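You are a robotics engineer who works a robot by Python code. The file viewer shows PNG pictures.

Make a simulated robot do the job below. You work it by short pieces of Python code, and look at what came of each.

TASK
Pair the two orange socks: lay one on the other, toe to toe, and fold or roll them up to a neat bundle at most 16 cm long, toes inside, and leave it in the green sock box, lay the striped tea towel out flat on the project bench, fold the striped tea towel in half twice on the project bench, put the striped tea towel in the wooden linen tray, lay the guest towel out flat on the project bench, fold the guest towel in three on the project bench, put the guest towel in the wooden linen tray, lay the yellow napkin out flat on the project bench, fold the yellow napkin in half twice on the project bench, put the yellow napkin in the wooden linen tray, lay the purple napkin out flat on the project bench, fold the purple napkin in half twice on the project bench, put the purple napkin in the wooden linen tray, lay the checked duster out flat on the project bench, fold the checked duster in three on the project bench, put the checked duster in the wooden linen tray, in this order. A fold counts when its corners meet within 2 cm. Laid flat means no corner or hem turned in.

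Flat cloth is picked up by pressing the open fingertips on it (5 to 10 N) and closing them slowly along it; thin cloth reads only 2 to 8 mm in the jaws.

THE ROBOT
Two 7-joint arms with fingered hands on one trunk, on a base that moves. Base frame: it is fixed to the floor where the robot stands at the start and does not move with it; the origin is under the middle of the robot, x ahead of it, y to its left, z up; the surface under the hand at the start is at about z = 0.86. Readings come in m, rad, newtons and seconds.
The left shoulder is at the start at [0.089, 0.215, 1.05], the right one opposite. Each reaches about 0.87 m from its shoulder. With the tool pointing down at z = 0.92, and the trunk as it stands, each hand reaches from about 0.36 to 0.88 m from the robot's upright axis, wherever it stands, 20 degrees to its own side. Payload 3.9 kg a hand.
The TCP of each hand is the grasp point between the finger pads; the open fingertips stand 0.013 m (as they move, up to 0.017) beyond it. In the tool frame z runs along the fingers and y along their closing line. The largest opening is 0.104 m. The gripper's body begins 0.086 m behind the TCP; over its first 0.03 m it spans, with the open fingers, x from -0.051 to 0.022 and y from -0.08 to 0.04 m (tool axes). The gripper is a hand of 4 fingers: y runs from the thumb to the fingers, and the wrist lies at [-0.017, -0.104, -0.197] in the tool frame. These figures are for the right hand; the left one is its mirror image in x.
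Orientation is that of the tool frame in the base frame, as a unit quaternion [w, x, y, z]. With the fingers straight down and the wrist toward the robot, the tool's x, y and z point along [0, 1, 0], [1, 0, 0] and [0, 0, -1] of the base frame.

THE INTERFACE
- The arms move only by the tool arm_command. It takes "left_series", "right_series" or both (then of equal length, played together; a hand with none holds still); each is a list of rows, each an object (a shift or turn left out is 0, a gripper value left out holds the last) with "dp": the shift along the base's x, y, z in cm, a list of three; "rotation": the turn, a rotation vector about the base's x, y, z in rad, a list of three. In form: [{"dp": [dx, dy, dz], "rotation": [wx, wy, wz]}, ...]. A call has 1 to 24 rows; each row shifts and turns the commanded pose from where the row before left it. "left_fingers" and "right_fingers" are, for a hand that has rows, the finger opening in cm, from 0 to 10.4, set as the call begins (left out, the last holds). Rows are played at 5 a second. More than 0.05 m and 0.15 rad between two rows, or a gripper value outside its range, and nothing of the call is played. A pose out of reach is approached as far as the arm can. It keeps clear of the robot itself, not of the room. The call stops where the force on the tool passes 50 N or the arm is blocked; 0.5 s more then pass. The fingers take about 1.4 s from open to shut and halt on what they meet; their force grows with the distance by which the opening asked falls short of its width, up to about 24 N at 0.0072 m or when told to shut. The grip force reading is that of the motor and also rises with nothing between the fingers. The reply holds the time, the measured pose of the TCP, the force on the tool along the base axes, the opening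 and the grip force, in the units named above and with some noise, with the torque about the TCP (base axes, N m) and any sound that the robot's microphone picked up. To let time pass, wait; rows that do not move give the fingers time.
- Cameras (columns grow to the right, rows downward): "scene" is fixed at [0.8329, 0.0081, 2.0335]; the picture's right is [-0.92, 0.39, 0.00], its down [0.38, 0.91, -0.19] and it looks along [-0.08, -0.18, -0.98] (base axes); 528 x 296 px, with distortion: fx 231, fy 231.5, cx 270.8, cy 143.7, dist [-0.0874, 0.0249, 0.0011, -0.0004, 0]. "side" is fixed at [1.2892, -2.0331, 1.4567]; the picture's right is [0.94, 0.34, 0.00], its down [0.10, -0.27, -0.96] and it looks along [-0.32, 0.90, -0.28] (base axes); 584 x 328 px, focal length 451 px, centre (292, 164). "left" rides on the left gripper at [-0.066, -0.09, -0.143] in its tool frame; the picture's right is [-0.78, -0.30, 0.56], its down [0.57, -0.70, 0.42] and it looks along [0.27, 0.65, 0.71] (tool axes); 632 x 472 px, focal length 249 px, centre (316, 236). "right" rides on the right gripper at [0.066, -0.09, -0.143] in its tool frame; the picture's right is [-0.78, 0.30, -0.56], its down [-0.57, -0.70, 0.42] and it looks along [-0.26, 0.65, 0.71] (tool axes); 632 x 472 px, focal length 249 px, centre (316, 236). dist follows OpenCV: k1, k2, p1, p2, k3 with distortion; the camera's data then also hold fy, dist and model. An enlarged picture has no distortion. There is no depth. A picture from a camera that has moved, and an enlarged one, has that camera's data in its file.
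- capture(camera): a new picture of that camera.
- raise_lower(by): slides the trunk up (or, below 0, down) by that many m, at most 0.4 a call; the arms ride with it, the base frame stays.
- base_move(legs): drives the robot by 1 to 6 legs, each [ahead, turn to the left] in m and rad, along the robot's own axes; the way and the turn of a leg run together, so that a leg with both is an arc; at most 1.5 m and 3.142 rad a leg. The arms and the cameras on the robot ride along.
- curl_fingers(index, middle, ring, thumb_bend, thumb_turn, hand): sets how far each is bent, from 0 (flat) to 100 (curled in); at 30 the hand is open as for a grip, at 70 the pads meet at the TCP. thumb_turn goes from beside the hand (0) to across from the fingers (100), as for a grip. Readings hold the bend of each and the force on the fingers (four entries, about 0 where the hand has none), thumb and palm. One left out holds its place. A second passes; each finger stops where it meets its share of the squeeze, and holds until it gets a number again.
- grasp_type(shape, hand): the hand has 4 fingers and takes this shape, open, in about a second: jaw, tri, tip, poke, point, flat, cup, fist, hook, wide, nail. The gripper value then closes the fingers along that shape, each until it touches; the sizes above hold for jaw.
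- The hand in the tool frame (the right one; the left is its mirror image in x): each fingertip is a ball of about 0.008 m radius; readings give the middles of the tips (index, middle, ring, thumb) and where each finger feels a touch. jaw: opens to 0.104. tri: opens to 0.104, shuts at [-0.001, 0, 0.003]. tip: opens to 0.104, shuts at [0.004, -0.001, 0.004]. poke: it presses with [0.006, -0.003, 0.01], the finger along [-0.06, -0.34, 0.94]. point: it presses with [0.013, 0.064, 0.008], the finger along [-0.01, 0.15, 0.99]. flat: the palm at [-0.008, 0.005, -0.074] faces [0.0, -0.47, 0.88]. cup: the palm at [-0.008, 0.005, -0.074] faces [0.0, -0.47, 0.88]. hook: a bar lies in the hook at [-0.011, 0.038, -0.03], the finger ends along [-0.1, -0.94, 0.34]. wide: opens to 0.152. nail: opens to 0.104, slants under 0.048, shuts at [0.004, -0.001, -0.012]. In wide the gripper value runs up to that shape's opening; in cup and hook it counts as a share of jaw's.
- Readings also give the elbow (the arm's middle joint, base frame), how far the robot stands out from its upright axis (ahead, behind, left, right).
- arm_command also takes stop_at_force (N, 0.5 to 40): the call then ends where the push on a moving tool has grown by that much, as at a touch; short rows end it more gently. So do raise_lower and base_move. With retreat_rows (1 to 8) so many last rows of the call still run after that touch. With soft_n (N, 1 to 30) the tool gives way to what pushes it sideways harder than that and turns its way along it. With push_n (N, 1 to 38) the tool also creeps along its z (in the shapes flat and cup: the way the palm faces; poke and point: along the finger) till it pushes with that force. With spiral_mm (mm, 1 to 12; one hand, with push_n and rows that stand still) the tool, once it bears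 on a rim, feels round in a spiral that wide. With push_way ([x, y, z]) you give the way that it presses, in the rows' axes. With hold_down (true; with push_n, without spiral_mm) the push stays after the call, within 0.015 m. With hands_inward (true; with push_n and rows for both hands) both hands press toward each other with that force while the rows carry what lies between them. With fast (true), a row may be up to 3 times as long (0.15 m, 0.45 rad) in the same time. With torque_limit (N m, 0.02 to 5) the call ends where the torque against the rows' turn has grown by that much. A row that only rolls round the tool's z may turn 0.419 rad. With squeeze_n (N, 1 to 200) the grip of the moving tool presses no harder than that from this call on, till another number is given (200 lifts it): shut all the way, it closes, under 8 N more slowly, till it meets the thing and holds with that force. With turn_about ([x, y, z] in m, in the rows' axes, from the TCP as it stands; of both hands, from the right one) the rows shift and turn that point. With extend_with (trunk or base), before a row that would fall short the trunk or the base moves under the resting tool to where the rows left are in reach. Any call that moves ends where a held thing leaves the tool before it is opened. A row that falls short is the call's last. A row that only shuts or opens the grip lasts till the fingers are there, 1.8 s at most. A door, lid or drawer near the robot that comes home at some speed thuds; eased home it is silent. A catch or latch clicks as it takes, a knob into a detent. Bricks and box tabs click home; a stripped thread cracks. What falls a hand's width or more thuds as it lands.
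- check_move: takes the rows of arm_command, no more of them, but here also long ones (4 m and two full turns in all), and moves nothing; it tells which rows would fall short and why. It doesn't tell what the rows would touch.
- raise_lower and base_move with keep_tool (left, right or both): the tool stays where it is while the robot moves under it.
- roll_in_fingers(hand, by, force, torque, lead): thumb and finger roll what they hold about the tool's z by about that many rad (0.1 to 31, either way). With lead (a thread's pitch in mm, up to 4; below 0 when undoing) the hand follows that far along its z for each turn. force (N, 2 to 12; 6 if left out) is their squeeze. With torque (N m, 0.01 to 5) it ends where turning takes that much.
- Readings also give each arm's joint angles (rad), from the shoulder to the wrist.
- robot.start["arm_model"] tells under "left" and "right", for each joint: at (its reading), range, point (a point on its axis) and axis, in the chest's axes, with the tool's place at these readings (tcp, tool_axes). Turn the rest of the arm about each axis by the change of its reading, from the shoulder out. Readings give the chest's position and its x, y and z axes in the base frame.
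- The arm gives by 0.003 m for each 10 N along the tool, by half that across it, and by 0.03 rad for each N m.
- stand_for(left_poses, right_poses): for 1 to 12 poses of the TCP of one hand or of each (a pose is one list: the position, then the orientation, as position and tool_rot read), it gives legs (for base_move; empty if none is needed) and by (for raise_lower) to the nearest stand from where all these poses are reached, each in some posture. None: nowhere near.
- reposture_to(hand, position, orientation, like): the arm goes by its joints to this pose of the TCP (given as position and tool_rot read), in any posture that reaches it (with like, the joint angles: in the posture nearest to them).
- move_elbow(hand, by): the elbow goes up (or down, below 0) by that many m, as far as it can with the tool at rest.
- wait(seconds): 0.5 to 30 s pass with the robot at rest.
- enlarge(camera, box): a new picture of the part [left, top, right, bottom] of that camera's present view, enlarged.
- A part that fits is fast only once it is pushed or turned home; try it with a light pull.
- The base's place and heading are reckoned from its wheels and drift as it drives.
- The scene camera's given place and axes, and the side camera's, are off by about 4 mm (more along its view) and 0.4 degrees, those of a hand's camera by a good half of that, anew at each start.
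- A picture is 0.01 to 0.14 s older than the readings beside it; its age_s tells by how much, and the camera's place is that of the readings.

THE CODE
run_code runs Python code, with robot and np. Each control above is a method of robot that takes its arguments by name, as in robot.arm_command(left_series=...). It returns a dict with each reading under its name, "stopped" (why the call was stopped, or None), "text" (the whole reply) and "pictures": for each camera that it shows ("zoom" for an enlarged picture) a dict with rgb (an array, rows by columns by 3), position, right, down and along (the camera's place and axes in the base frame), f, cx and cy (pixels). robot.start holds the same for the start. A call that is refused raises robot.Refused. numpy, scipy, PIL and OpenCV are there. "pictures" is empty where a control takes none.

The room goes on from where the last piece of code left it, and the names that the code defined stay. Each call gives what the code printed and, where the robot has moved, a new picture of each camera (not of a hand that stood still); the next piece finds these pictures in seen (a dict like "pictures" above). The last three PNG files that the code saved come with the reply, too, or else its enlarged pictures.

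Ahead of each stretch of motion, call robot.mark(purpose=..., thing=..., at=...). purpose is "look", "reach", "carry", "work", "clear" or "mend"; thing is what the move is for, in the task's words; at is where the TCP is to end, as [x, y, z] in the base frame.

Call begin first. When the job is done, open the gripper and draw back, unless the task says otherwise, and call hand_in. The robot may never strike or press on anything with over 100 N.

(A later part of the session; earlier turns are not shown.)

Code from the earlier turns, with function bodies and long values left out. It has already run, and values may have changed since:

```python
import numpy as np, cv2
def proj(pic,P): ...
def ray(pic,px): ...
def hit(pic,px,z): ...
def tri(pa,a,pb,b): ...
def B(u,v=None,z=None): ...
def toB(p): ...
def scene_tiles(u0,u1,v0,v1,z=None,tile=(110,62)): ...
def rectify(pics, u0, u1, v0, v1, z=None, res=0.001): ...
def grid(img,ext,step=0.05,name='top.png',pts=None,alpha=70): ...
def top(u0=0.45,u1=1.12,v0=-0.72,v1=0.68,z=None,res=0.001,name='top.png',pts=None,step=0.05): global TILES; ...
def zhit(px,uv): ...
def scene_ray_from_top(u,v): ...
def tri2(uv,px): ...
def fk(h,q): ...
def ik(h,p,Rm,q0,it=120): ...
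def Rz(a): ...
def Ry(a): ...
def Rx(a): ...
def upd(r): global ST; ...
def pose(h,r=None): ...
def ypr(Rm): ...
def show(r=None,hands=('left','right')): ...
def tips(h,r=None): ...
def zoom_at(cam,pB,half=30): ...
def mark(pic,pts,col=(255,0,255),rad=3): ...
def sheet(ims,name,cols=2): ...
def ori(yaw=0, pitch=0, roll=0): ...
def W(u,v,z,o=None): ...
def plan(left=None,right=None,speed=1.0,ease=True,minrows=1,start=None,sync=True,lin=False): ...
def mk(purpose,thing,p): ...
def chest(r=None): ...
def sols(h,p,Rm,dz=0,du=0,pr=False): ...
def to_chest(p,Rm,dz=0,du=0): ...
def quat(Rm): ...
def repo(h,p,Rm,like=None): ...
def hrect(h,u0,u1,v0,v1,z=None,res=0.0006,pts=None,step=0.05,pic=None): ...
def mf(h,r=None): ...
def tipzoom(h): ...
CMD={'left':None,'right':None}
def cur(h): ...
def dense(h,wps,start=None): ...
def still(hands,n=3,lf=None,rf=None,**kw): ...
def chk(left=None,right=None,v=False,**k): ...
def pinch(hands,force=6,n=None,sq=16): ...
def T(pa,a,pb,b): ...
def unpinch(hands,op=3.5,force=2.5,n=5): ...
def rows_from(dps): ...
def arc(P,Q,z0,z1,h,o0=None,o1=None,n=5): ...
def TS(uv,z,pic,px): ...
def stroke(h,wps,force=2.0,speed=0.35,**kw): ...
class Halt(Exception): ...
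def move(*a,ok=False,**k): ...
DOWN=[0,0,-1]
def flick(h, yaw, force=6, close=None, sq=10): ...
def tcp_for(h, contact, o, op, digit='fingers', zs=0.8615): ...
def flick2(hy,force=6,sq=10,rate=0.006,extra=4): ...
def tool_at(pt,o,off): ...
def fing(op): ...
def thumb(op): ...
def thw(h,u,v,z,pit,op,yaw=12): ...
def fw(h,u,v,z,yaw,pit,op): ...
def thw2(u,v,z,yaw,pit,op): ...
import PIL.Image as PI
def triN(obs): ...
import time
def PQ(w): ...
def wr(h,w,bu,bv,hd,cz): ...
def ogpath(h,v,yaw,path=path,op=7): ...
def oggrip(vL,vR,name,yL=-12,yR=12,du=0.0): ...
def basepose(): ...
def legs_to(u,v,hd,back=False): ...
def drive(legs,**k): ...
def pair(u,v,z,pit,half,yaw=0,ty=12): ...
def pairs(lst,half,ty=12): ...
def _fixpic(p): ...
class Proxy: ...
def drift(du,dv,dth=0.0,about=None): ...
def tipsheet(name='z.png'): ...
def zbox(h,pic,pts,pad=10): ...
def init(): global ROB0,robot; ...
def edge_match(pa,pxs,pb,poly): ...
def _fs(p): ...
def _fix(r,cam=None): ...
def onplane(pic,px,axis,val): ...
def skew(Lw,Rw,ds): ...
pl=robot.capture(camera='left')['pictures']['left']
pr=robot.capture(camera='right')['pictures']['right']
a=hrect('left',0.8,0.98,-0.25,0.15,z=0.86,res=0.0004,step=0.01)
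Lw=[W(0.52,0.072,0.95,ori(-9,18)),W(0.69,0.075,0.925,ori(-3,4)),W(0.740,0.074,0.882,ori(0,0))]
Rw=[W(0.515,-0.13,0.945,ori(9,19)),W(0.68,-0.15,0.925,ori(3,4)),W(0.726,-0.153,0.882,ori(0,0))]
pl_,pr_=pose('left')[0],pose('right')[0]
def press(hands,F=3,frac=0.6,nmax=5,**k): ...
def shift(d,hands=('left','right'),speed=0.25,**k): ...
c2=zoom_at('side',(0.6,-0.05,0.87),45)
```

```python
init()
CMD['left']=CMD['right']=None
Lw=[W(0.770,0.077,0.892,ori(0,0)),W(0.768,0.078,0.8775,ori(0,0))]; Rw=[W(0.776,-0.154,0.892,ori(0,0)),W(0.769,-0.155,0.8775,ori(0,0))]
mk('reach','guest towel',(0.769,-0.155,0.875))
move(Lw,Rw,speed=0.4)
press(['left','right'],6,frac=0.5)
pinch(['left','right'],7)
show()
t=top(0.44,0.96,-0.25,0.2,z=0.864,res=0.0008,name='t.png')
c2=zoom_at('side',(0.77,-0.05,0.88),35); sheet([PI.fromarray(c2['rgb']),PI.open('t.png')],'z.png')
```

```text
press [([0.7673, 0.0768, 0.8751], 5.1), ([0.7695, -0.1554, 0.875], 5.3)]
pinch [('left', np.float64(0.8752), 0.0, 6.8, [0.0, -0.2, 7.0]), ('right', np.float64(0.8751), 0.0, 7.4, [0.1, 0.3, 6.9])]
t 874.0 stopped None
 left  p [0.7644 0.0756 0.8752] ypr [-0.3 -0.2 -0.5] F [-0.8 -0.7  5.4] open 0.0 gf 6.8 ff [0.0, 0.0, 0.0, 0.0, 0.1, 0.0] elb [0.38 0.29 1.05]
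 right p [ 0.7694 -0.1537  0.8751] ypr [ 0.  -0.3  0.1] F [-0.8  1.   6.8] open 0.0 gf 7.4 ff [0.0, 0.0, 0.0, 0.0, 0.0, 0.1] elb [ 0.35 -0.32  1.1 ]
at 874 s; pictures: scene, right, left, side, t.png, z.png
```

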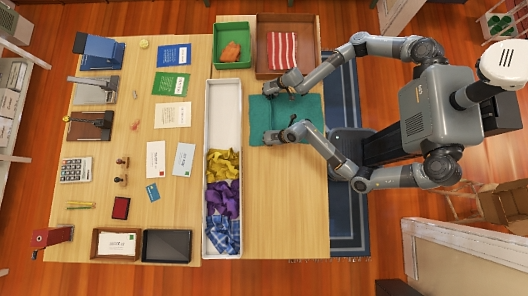

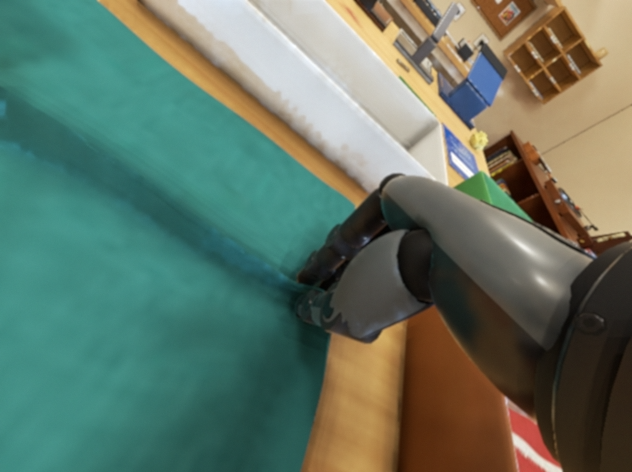

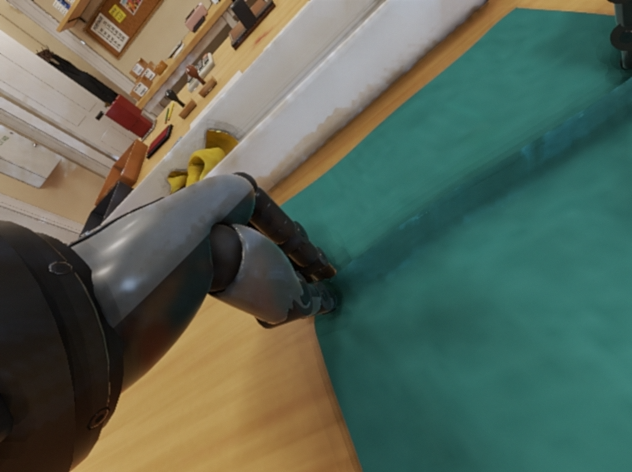

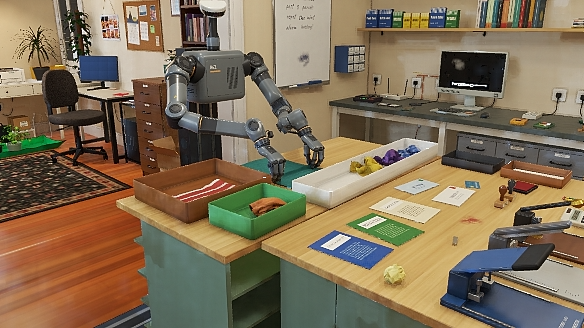

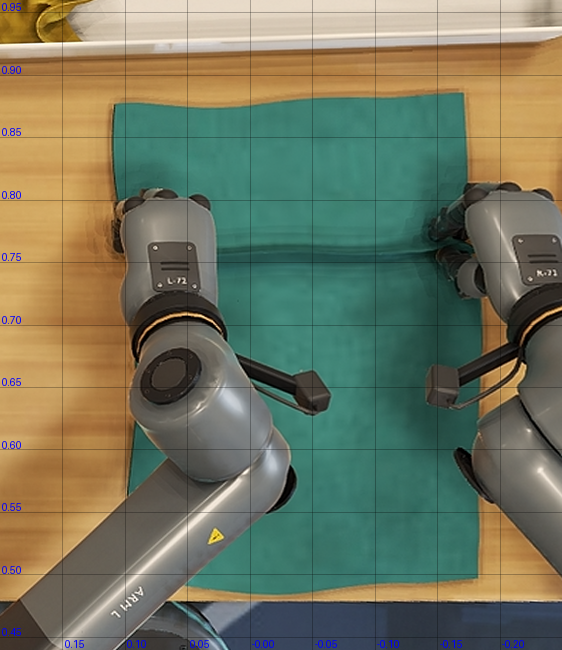

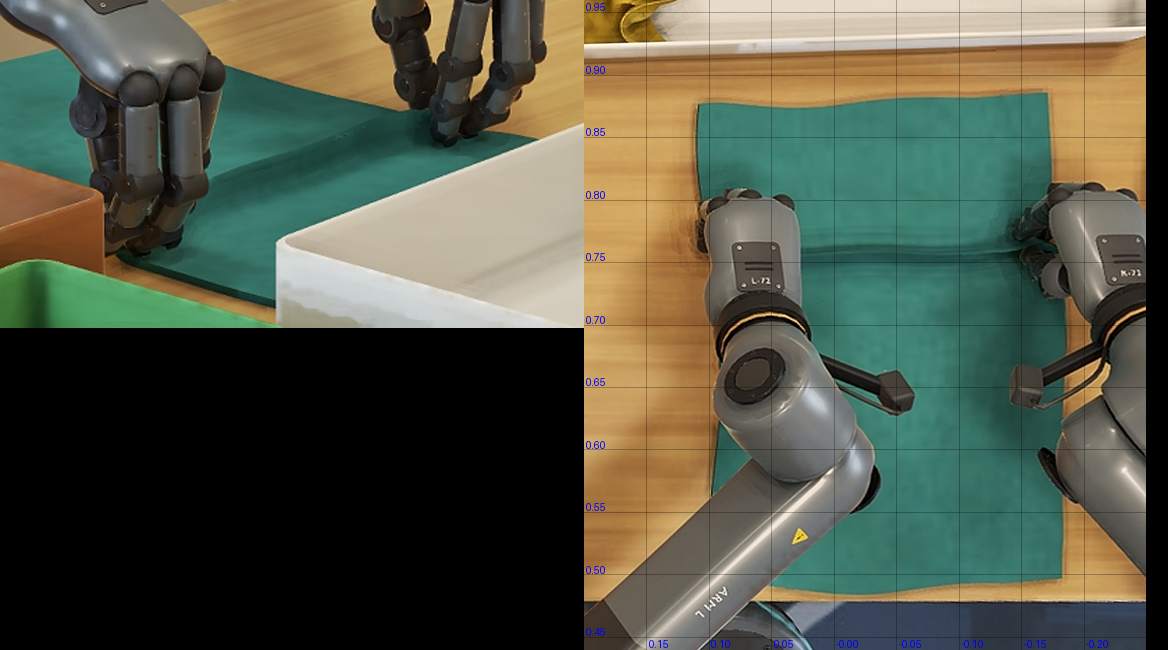

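```python
init()
CMD['left']=CMD['right']=None
vL,vR=0.0765,-0.1545
def two(lst,vL,vR,dL=0.0,dR=0.0,yL=0,yR=0):
    return [W(u+dL,vL,z,ori(yL,p)) for u,z,p in lst],[W(u+dR,vR,z,ori(yR,p)) for u,z,p in lst]
Lw,Rw=two([(0.762,0.887,0),(0.735,0.922,2),(0.69,0.965,6),(0.648,0.988,12)],vL,vR,-0.002,0.002)
mk('work','guest towel',(0.525,vR,0.886))
still(['left','right'],1,lf=0,rf=0,squeeze_n=18)
move(Lw,Rw,speed=0.35,squeeze_n=18)
show()
t=top(0.44,0.86,-0.25,0.2,z=0.864,res=0.0008,name='t.png')
c2=zoom_at('side',(0.66,-0.05,0.92),40); sheet([PI.fromarray(c2['rgb']),PI.open('t.png')],'z.png')
```

```text
t 877.5 stopped None
 left  p [0.6472 0.0793 0.9858] ypr [  0.2 -11.8   0.3] F [-0.4 -1.3  0.5] open 0.0 gf 18.2 ff [0.0, 0.0, 0.0, 0.0, 0.0, 0.0] elb [0.31 0.35 1.01]
 right p [ 0.6481 -0.1567  0.9852] ypr [  0.  -11.4   0.1] F [-0.6  0.4 -0.5] open 0.0 gf 18.0 ff [0.0, 0.0, 0.0, 0.1, 0.0, 0.0] elb [ 0.25 -0.4   1.11]
at 877 s; pictures: scene, right, left, side, t.png, z.png
```

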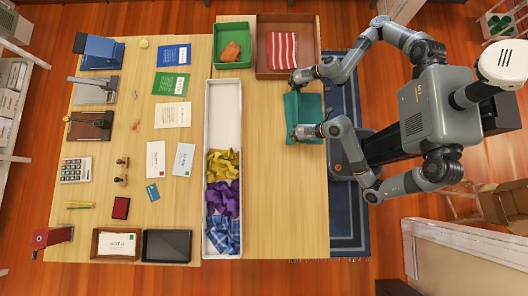

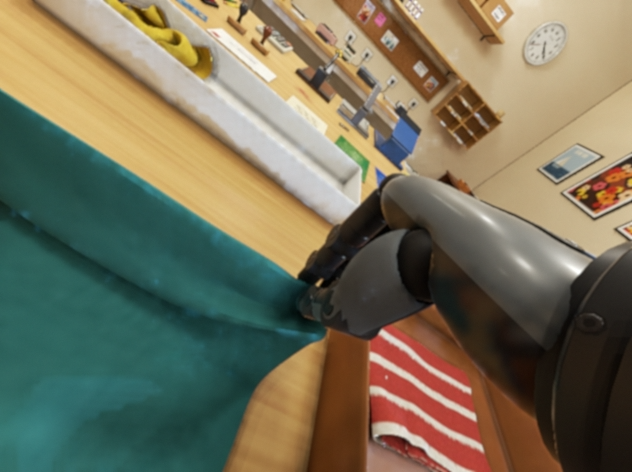

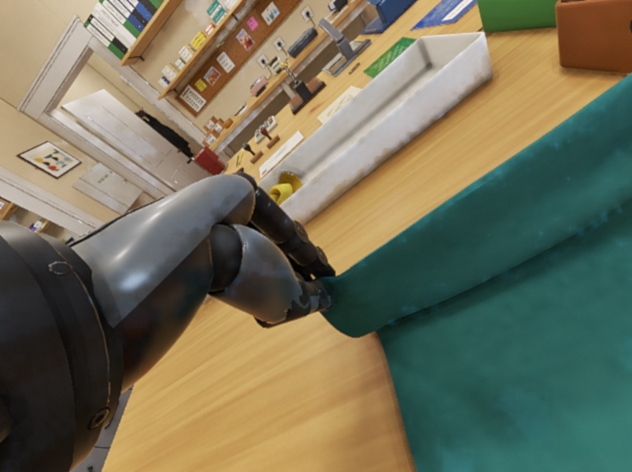

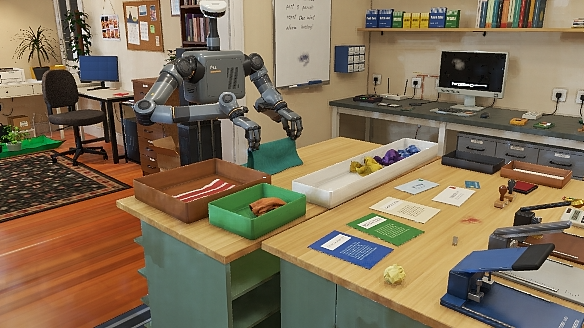

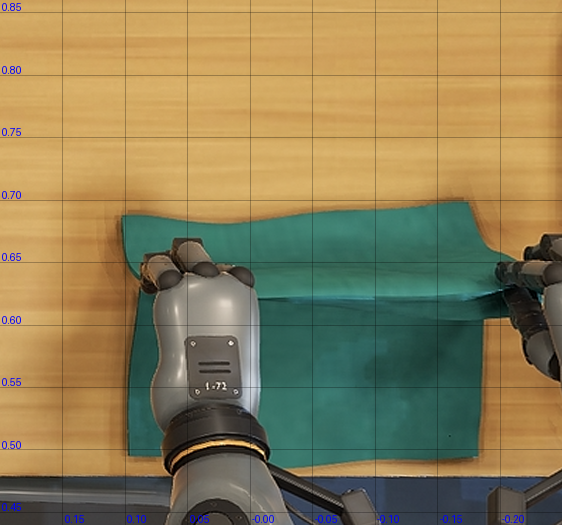

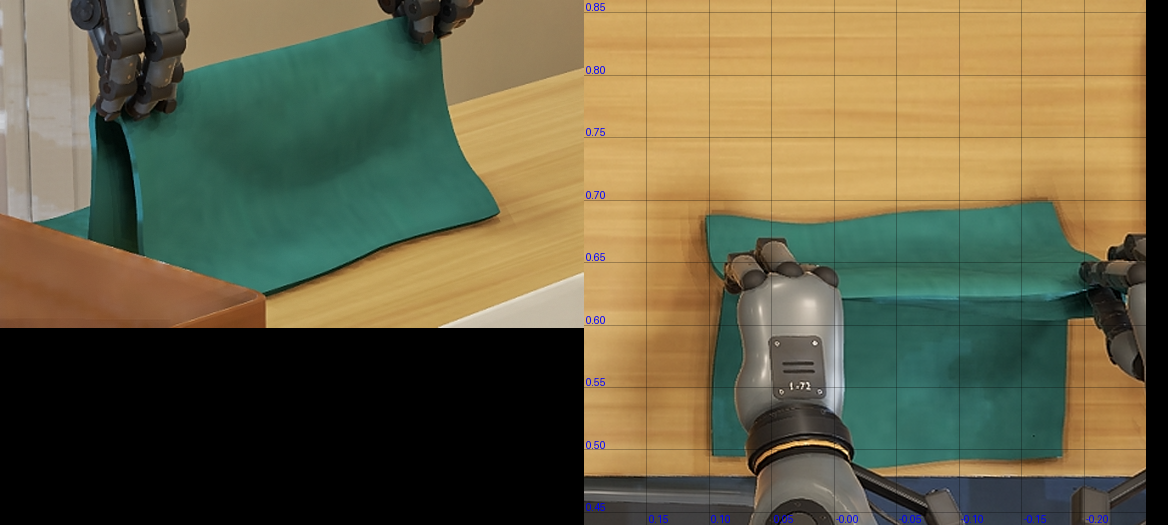

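```python
init()
Lw,Rw=two([(0.61,0.968,20),(0.565,0.935,32),(0.53,0.903,42),(0.509,0.887,46)],0.076,-0.158)
chk(Lw,Rw)
move(Lw,Rw,speed=0.35)
show()
t=top(0.44,0.72,-0.25,0.2,z=0.87,res=0.0006,name='t.png',step=0.02)
c2=zoom_at('side',(0.56,-0.05,0.88),35)
a=robot.enlarge(camera='right',box=[230,230,400,380])['pictures']['zoom']; b=robot.enlarge(camera='left',box=[232,230,402,380])['pictures']['zoom']
sheet([PI.fromarray(x['rgb']) for x in (b,a,c2)],'z.png')
```

```text
t 880.7 stopped None
 left  p [0.5092 0.0745 0.8861] ypr [ -0.1 -46.    0.3] F [ 0.3 -1.  -0.6] open 0.0 gf 17.8 ff [0.0, 0.0, 0.0, 0.0, 0.0, 0.0] elb [0.18 0.41 1.01]
 right p [ 0.5098 -0.1549  0.8874] ypr [  0.  -46.4  -0.4] F [ 1.  -0.   2.4] open 0.0 gf 17.9 ff [0.0, 0.0, 0.1, 0.0, 0.0, 0.1] elb [ 0.05 -0.37  1.08]
at 881 s; pictures: scene, right, left, side, t.png, z.png
```

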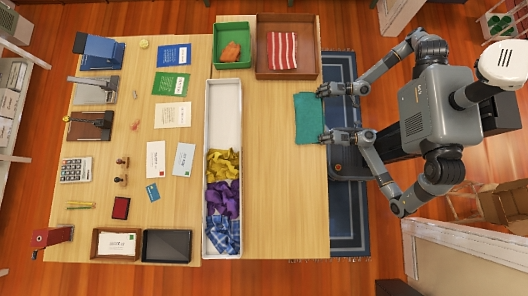

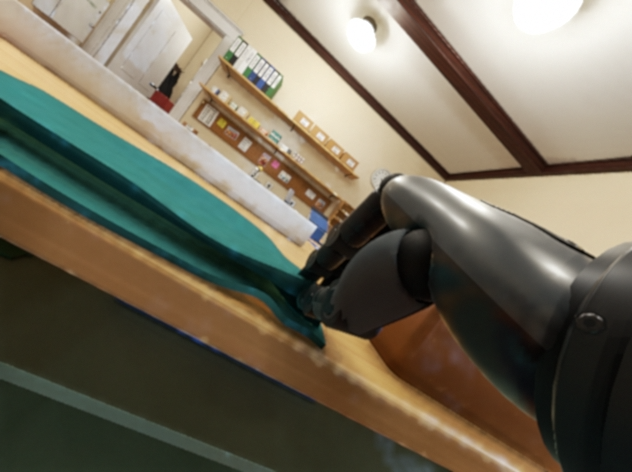

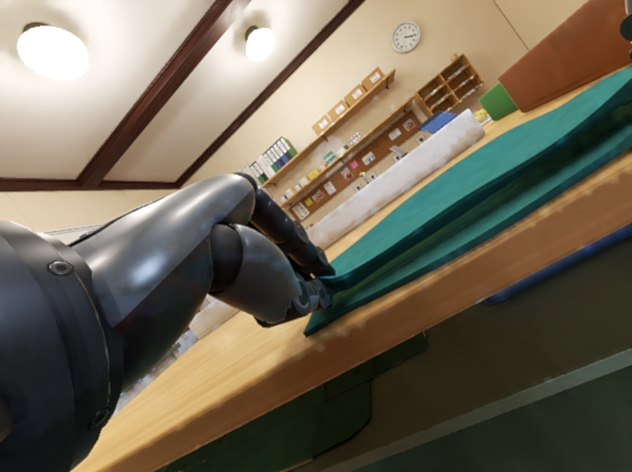

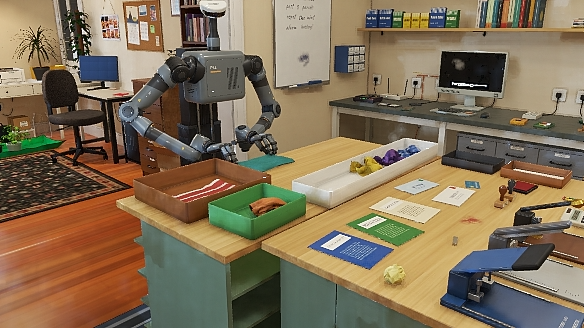

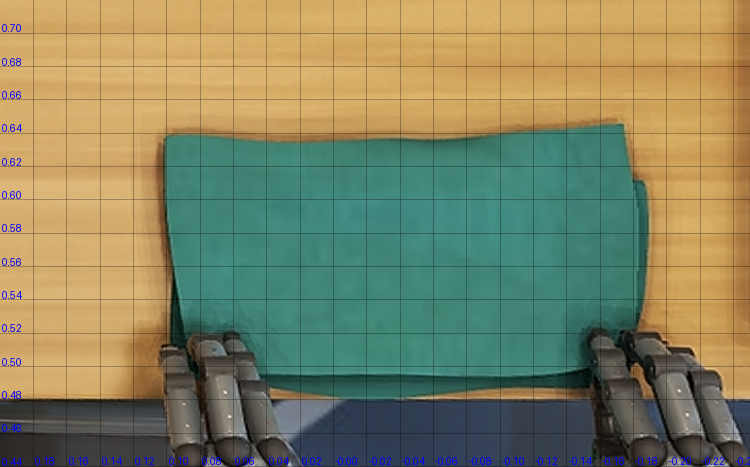

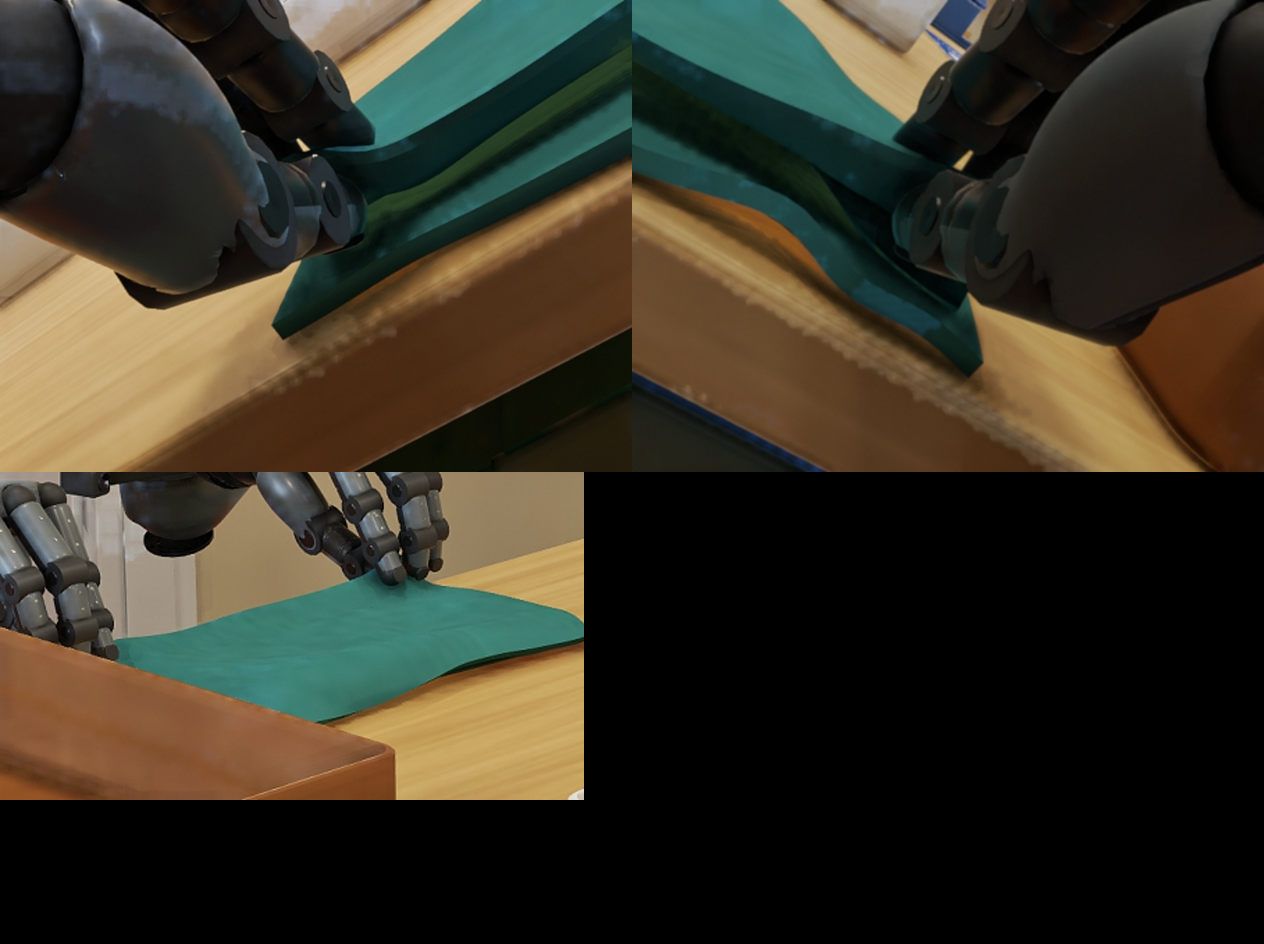

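```python
init()
e1=zoom_at('scene',(0.60,-0.17,0.87),14); e2=zoom_at('scene',(0.58,0.09,0.87),18)
a=robot.enlarge(camera='right',box=[0,40,320,330])['pictures']['zoom']; b=robot.enlarge(camera='left',box=[320,40,631,330])['pictures']['zoom']
c2=zoom_at('side',(0.62,-0.10,0.87),18); c3=zoom_at('side',(0.62,0.05,0.87),14)
sheet([PI.fromarray(x['rgb']) for x in (b,a,e2,e1,c3,c2)],'z.png')
```

```text
at 881 s; pictures: z.png
```

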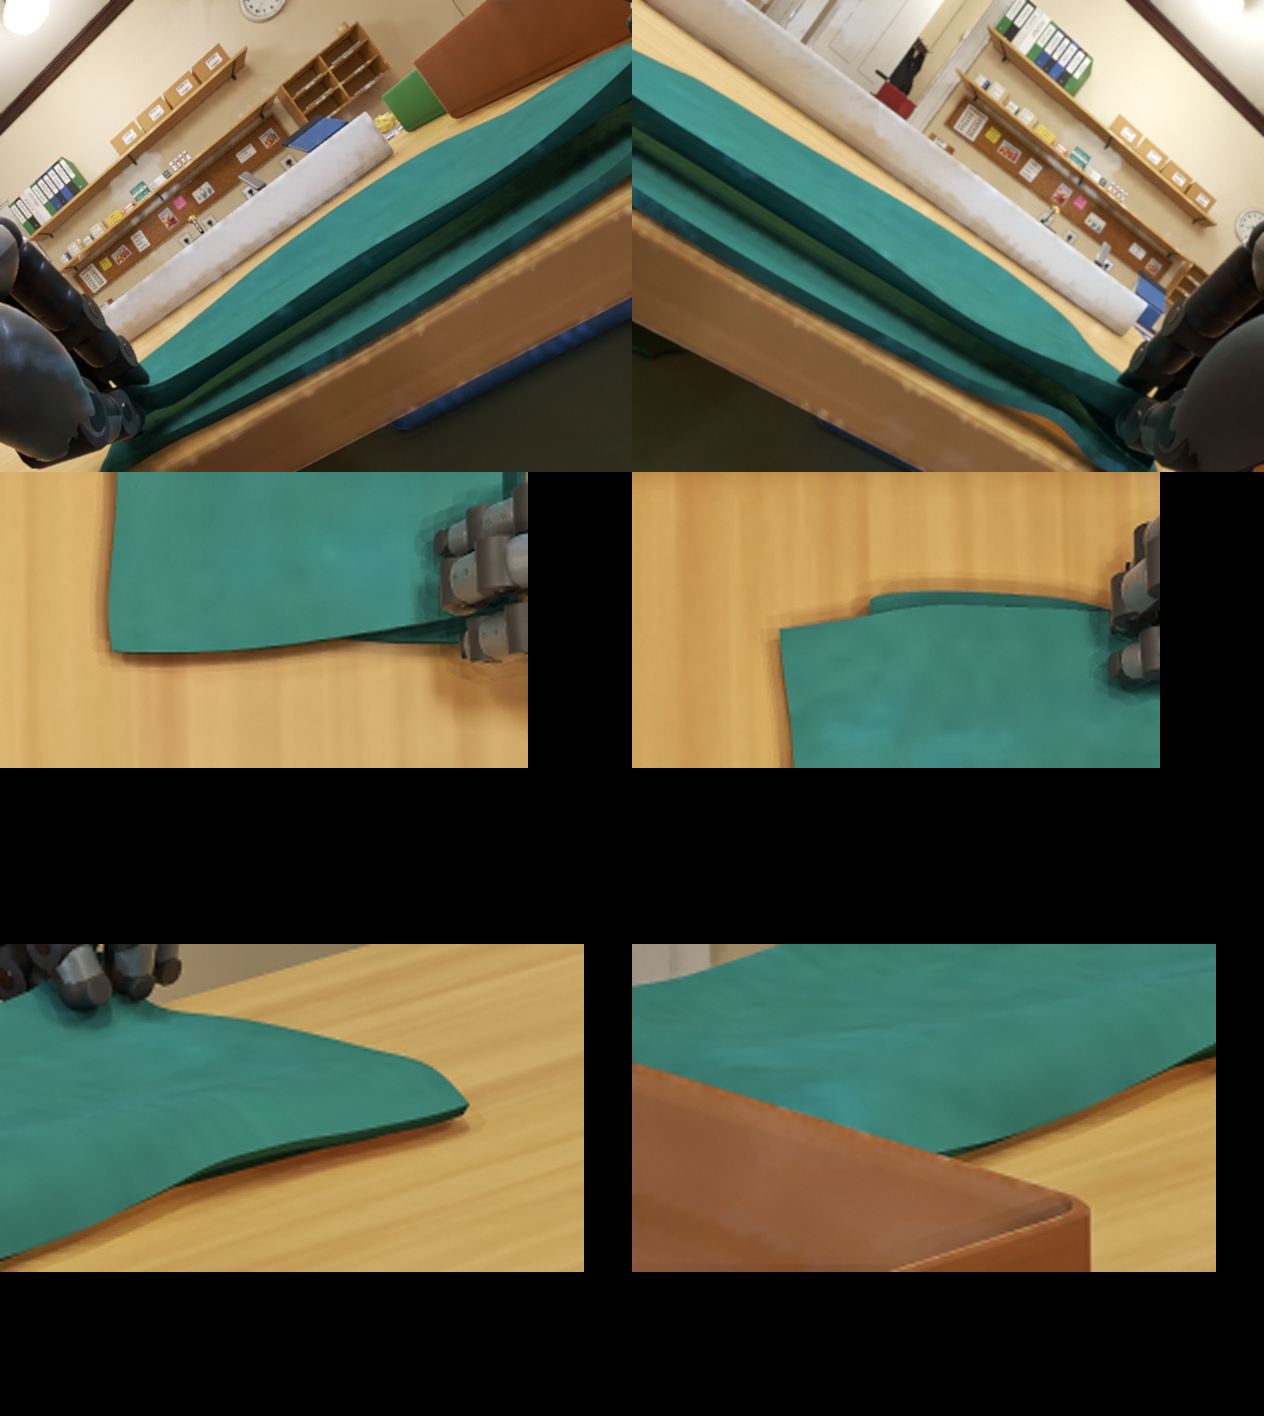

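```python
init()
CMD['left']=CMD['right']=None
Lw,Rw=two([(0.53,0.92,38),(0.575,0.968,24),(0.615,1.005,12),(0.632,1.02,6)],0.074,-0.160)
chk(Lw,Rw)
mk('mend','guest towel',(0.632,-0.16,1.02))
move(Lw,Rw,speed=0.35,hold=2)
show(); time.sleep(1.5)
t=top(0.44,0.76,-0.25,0.2,z=0.865,res=0.0007,name='t.png',step=0.02)
c2=zoom_at('side',(0.63,-0.05,0.93),42); sheet([PI.fromarray(c2['rgb']),PI.open('t.png')],'z.png')
```

```text
t 884.2 stopped None
 left  p [0.6324 0.0736 1.021 ] ypr [ 0.3 -5.9 -0.3] F [-0.6 -2.1  0.1] open 0.0 gf 17.5 ff [0.1, 0.0, 0.0, 0.0, 0.0, 0.1] elb [0.32 0.32 1.02]
 right p [ 0.6325 -0.1623  1.0198] ypr [ 0.  -6.1  0.2] F [ 0.4  2.6 -1. ] open 0.0 gf 18.3 ff [0.0, 0.1, 0.1, 0.0, 0.0, 0.1] elb [ 0.26 -0.41  1.13]
at 885 s; pictures: scene, right, left, side, t.png, z.png
```

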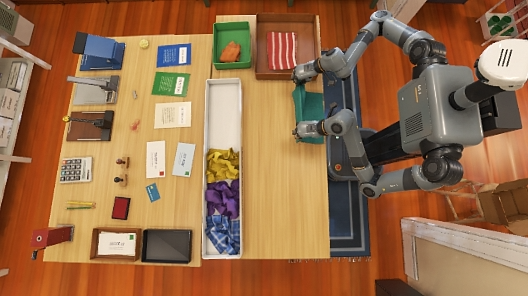

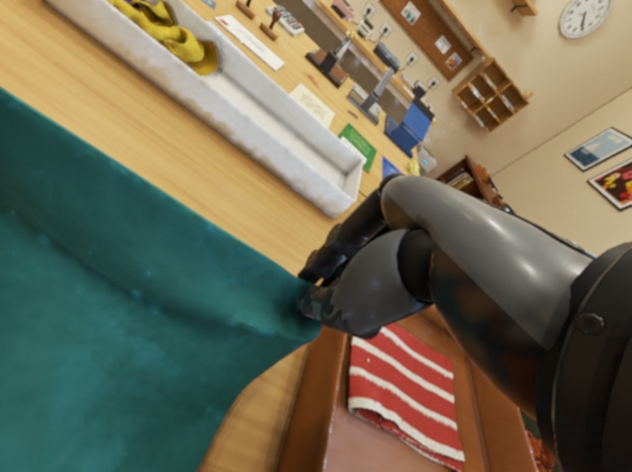

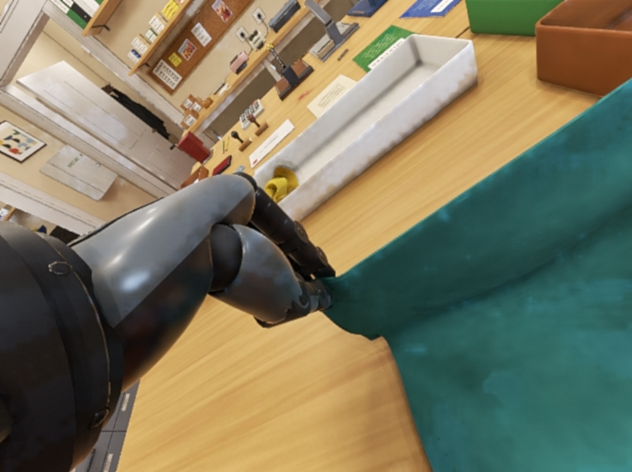

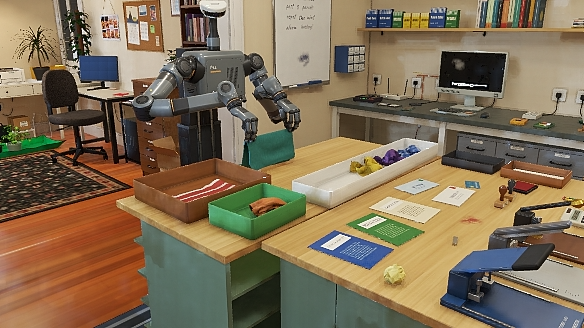

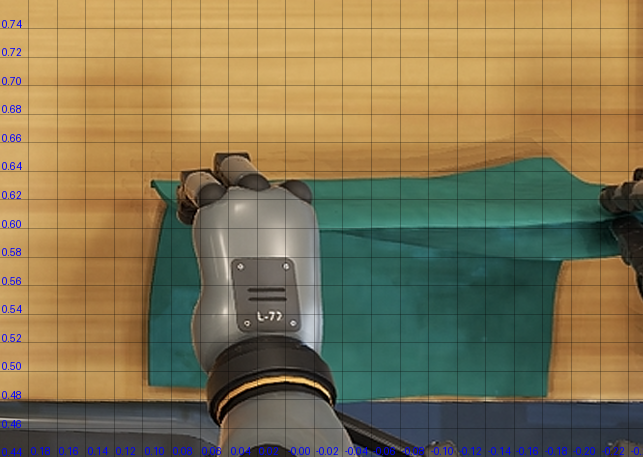

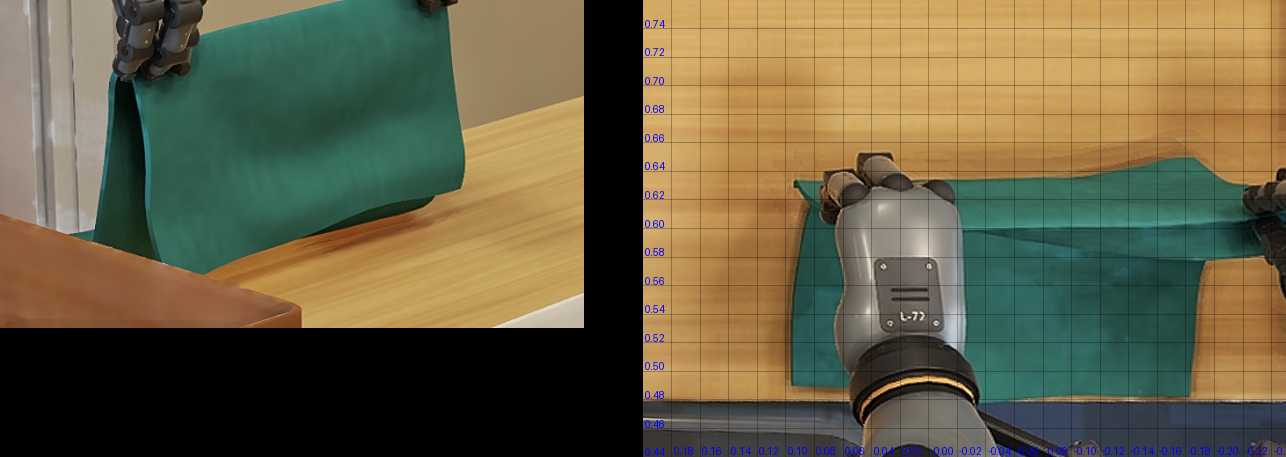

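```python
init()
Lw,Rw=two([(0.638,0.998,6),(0.636,0.974,8),(0.602,0.944,18),(0.567,0.917,30),(0.538,0.898,40)],0.073,-0.159)
mk('work','guest towel',(0.505,-0.159,0.888))
move(Lw,Rw,speed=0.3)
show()
t=top(0.44,0.72,-0.25,0.2,z=0.87,res=0.0006,name='t.png',step=0.02)
c2=zoom_at('side',(0.58,-0.05,0.88),35); e2=zoom_at('scene',(0.58,0.09,0.87),18)
sheet([PI.fromarray(x['rgb']) for x in (e2,c2)],'z.png')
```

```text
t 889.3 stopped None
 left  p [0.538  0.0749 0.8984] ypr [ -0.  -39.9  -0.1] F [-0.3 -0.7  0.7] open 0.0 gf 17.7 ff [0.1, 0.0, 0.0, 0.1, 0.0, 0.1] elb [0.19 0.4  1.  ]
 right p [ 0.5373 -0.1606  0.8983] ypr [ -0.  -39.9   0.3] F [-0.1  1.9  0.4] open 0.0 gf 17.6 ff [0.0, 0.1, 0.0, 0.0, 0.1, 0.1] elb [ 0.05 -0.35  1.06]
at 889 s; pictures: scene, right, left, side, t.png, z.png
```

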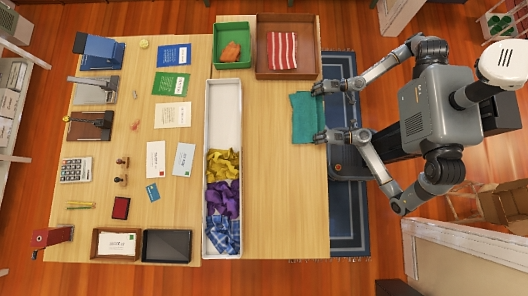

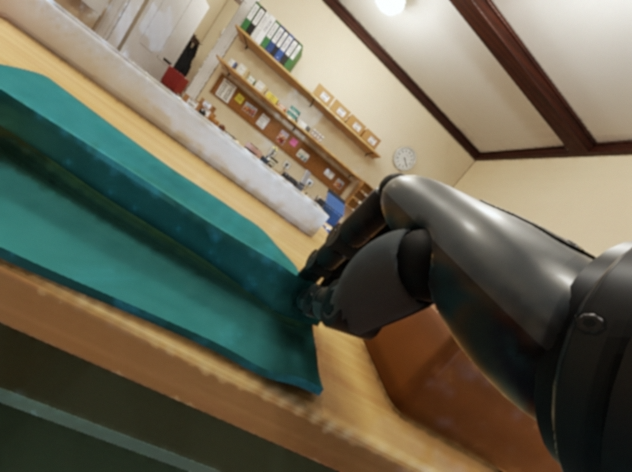

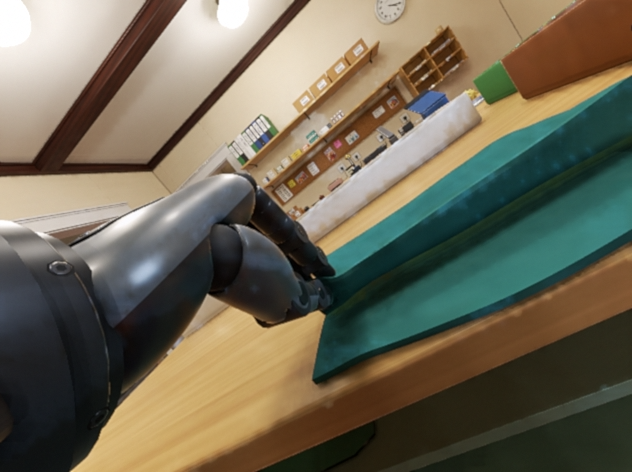

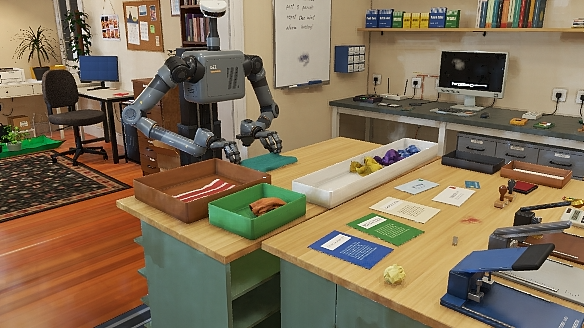

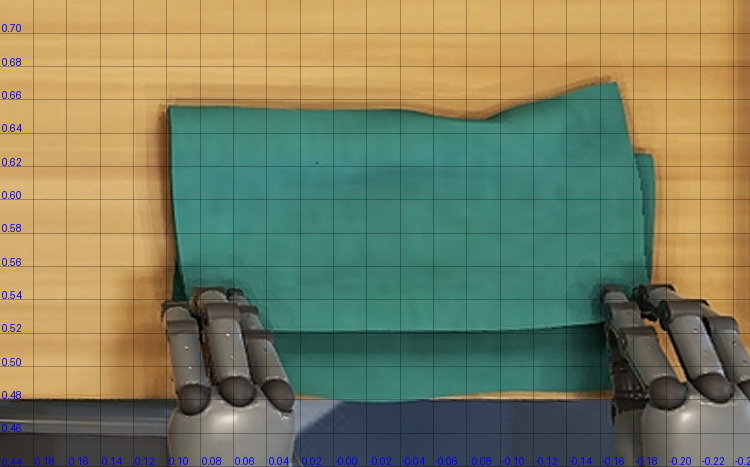

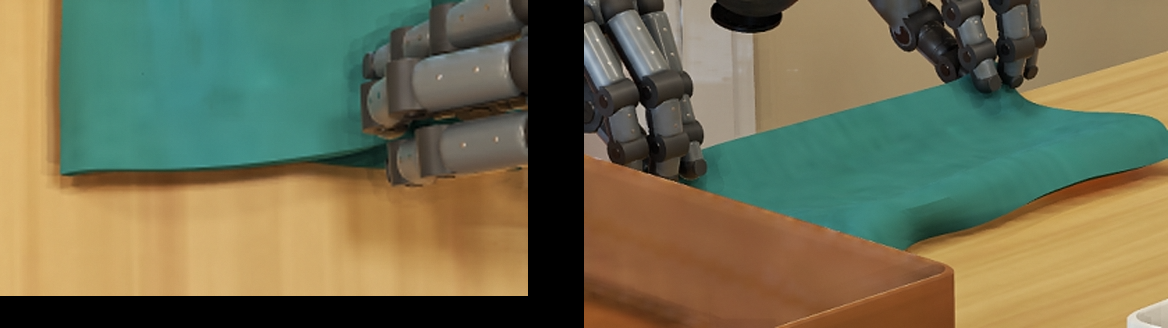

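```python
init()
Lw=[W(0.52,0.070,0.895,ori(0,44)),W(0.505,0.067,0.890,ori(0,48))]; Rw=[W(0.516,-0.164,0.895,ori(0,44)),W(0.497,-0.167,0.890,ori(0,48))]
move(Lw,Rw,speed=0.2)
show()
t=top(0.44,0.72,-0.25,0.2,z=0.87,res=0.0006,name='t.png',step=0.02)
c2=zoom_at('side',(0.58,-0.05,0.88),35); e2=zoom_at('scene',(0.58,0.09,0.87),18)
sheet([PI.fromarray(x['rgb']) for x in (e2,c2)],'z.png')
```

```text
t 891.0 stopped None
 left  p [0.5035 0.0665 0.8856] ypr [  0.1 -47.8  -0.6] F [-0.7 -2.1  0.7] open 0.0 gf 18.3 ff [0.1, 0.0, 0.1, 0.1, 0.0, 0.0] elb [0.17 0.4  1.  ]
 right p [ 0.4974 -0.1694  0.8874] ypr [ -0.2 -48.3   0.3] F [-0.3  3.5  3.3] open 0.0 gf 18.8 ff [0.1, 0.1, 0.0, 0.0, 0.0, 0.0] elb [ 0.04 -0.37  1.08]
at 891 s; pictures: scene, right, left, side, t.png, z.png
```

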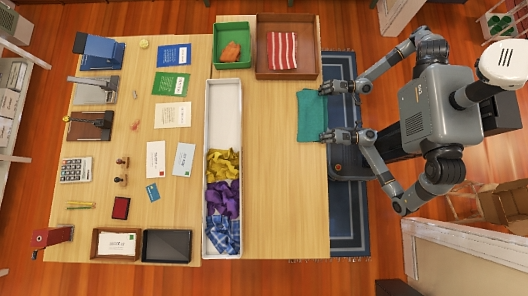

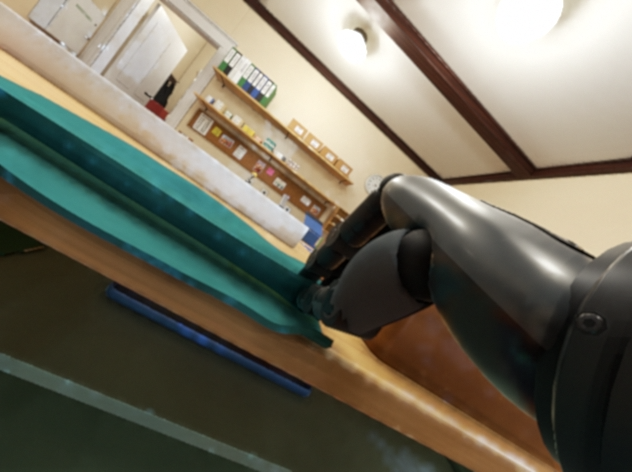

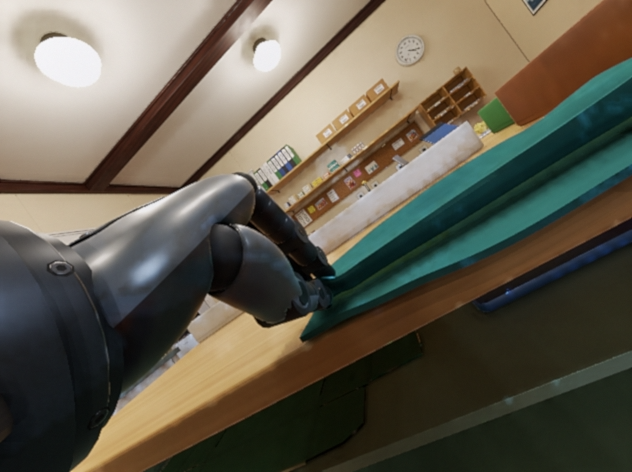

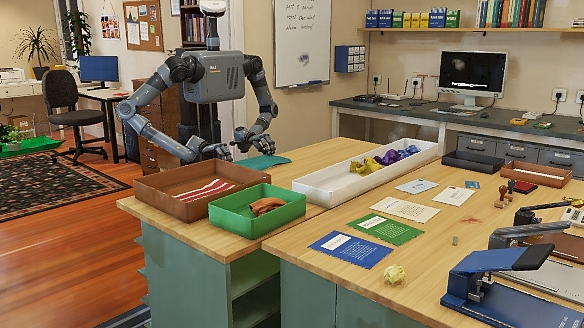

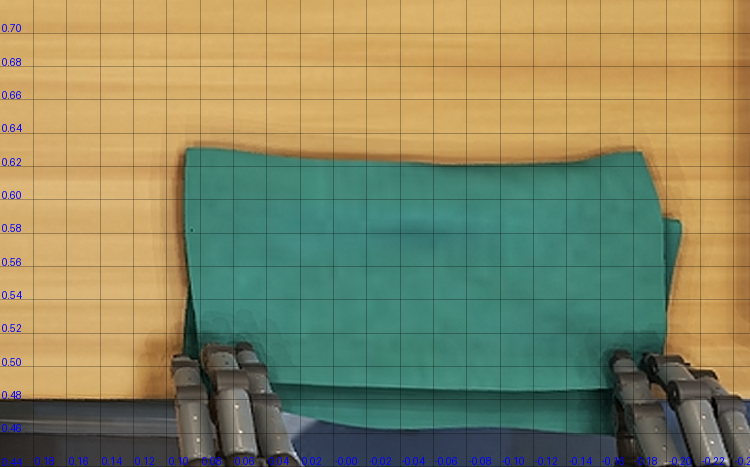

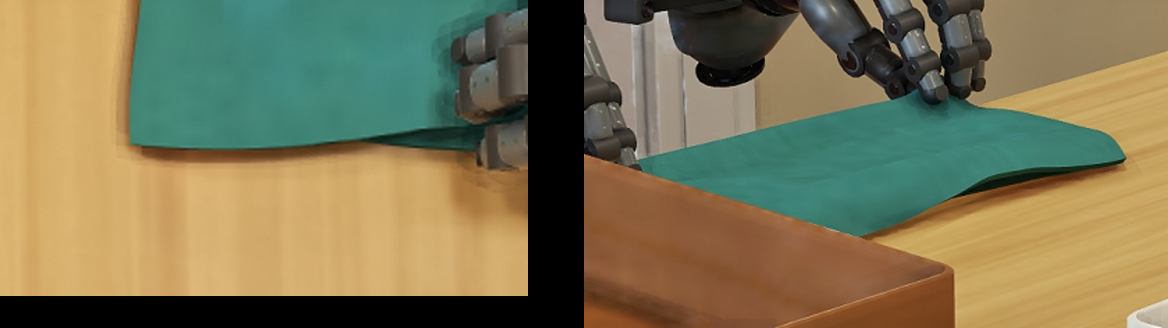

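```python
init()
mk('mend','guest towel',(0.56,-0.169,0.92))
shift({'left':(-0.030,0,0.002),'right':(-0.014,0.001,0.002)},speed=0.2)
Lw,Rw=two([(0.495,0.915,45),(0.535,0.935,38),(0.575,0.915,30)],0.066,-0.168); chk(Lw,Rw)
CMD['left']=CMD['right']=None
move(Lw,Rw,speed=0.35)
show()
t=top(0.42,0.72,-0.25,0.2,z=0.865,res=0.0006,name='t.png',step=0.02)
p2=[(0.50,0.905,38),(0.43,0.89,46),(0.41,0.855,50),(0.425,0.82,54),(0.463,0.815,55),(0.461,0.843,55)]
chk(ogpath('left',0.066,-6,p2),ogpath('right',-0.168,6,p2))
```

```text
t 894.7 stopped None
 left  p [0.5742 0.0653 0.9188] ypr [ -0.2 -30.1   0.5] F [-0.6 -0.7  0.1] open 0.0 gf 17.5 ff [0.0, 0.1, 0.0, 0.1, 0.1, 0.0] elb [0.21 0.37 0.99]
 right p [ 0.5739 -0.1686  0.9164] ypr [  0.3 -29.7  -0.2] F [-0.6  1.4 -0.6] open 0.0 gf 17.6 ff [0.0, 0.0, 0.1, 0.1, 0.0, 0.0] elb [ 0.1  -0.38  1.07]
at 895 s; pictures: scene, right, left, side, t.png
```

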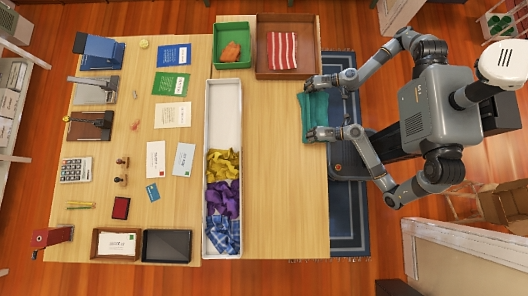

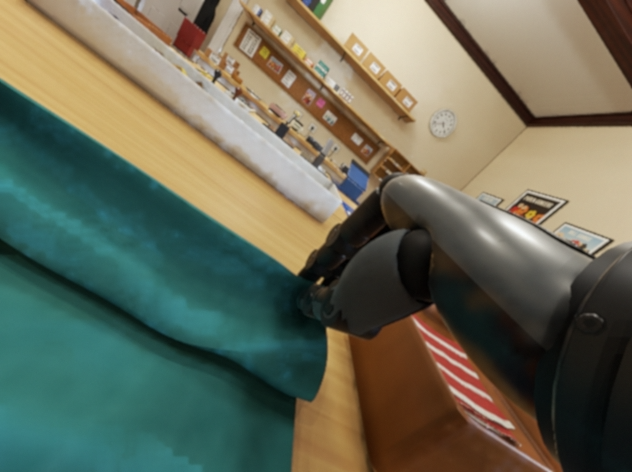

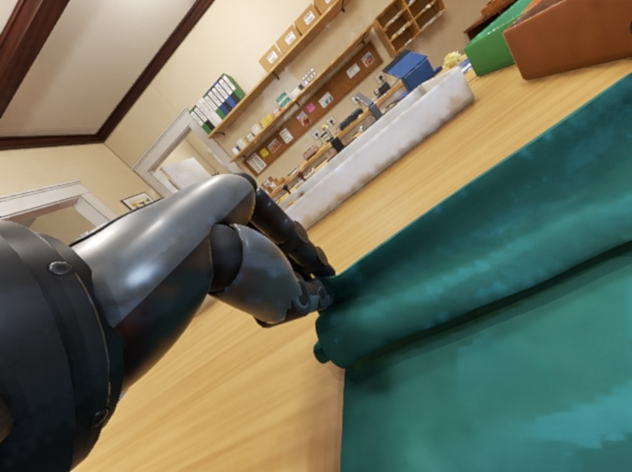

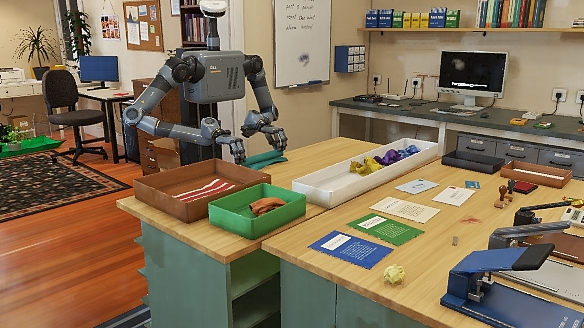

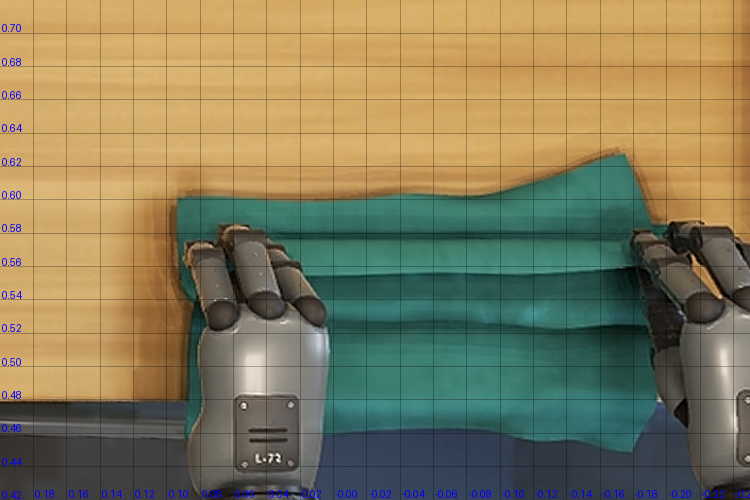

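```python
init()
mk('reach','guest towel',(0.484,-0.165,0.88))
Lw,Rw=two([(0.572,0.915,31)],0.066,-0.168); move(Lw,Rw,lf=3,rf=3,minrows=3)
p2=[(0.52,0.915,36),(0.435,0.895,45),(0.408,0.855,50),(0.412,0.822,54)]
move(ogpath('left',0.066,-6,p2),ogpath('right',-0.168,6,p2),speed=0.6,lf=7,rf=7)
show()
pl=robot.capture(camera='left')['pictures']['left']; pr=robot.capture(camera='right')['pictures']['right']
a=robot.enlarge(camera='right',box=[200,200,420,380])['pictures']['zoom']; b=robot.enlarge(camera='left',box=[212,200,432,380])['pictures']['zoom']
t=top(0.42,0.66,-0.25,0.15,z=0.85,res=0.0007,name='t.png',step=0.02)
sheet([PI.fromarray(b['rgb']),PI.fromarray(a['rgb']),PI.open('t.png')],'z.png')
```

```text
t 898.9 stopped None
 left  p [0.4371 0.0661 0.8583] ypr [ -6.  -54.1   0. ] F [-0.  -0.2 -0.4] open 0.0699 gf 0.2 ff [0.0, 0.0, 0.0, 0.0, 0.0, 0.0] elb [0.15 0.41 1.01]
 right p [ 0.4362 -0.167   0.8594] ypr [  5.8 -54.    0.1] F [ 0.  -0.3  0. ] open 0.0702 gf 0.0 ff [0.0, 0.1, 0.1, 0.0, 0.1, 0.0] elb [ 0.01 -0.37  1.1 ]
at 899 s; pictures: scene, right, left, side, t.png, z.png
```

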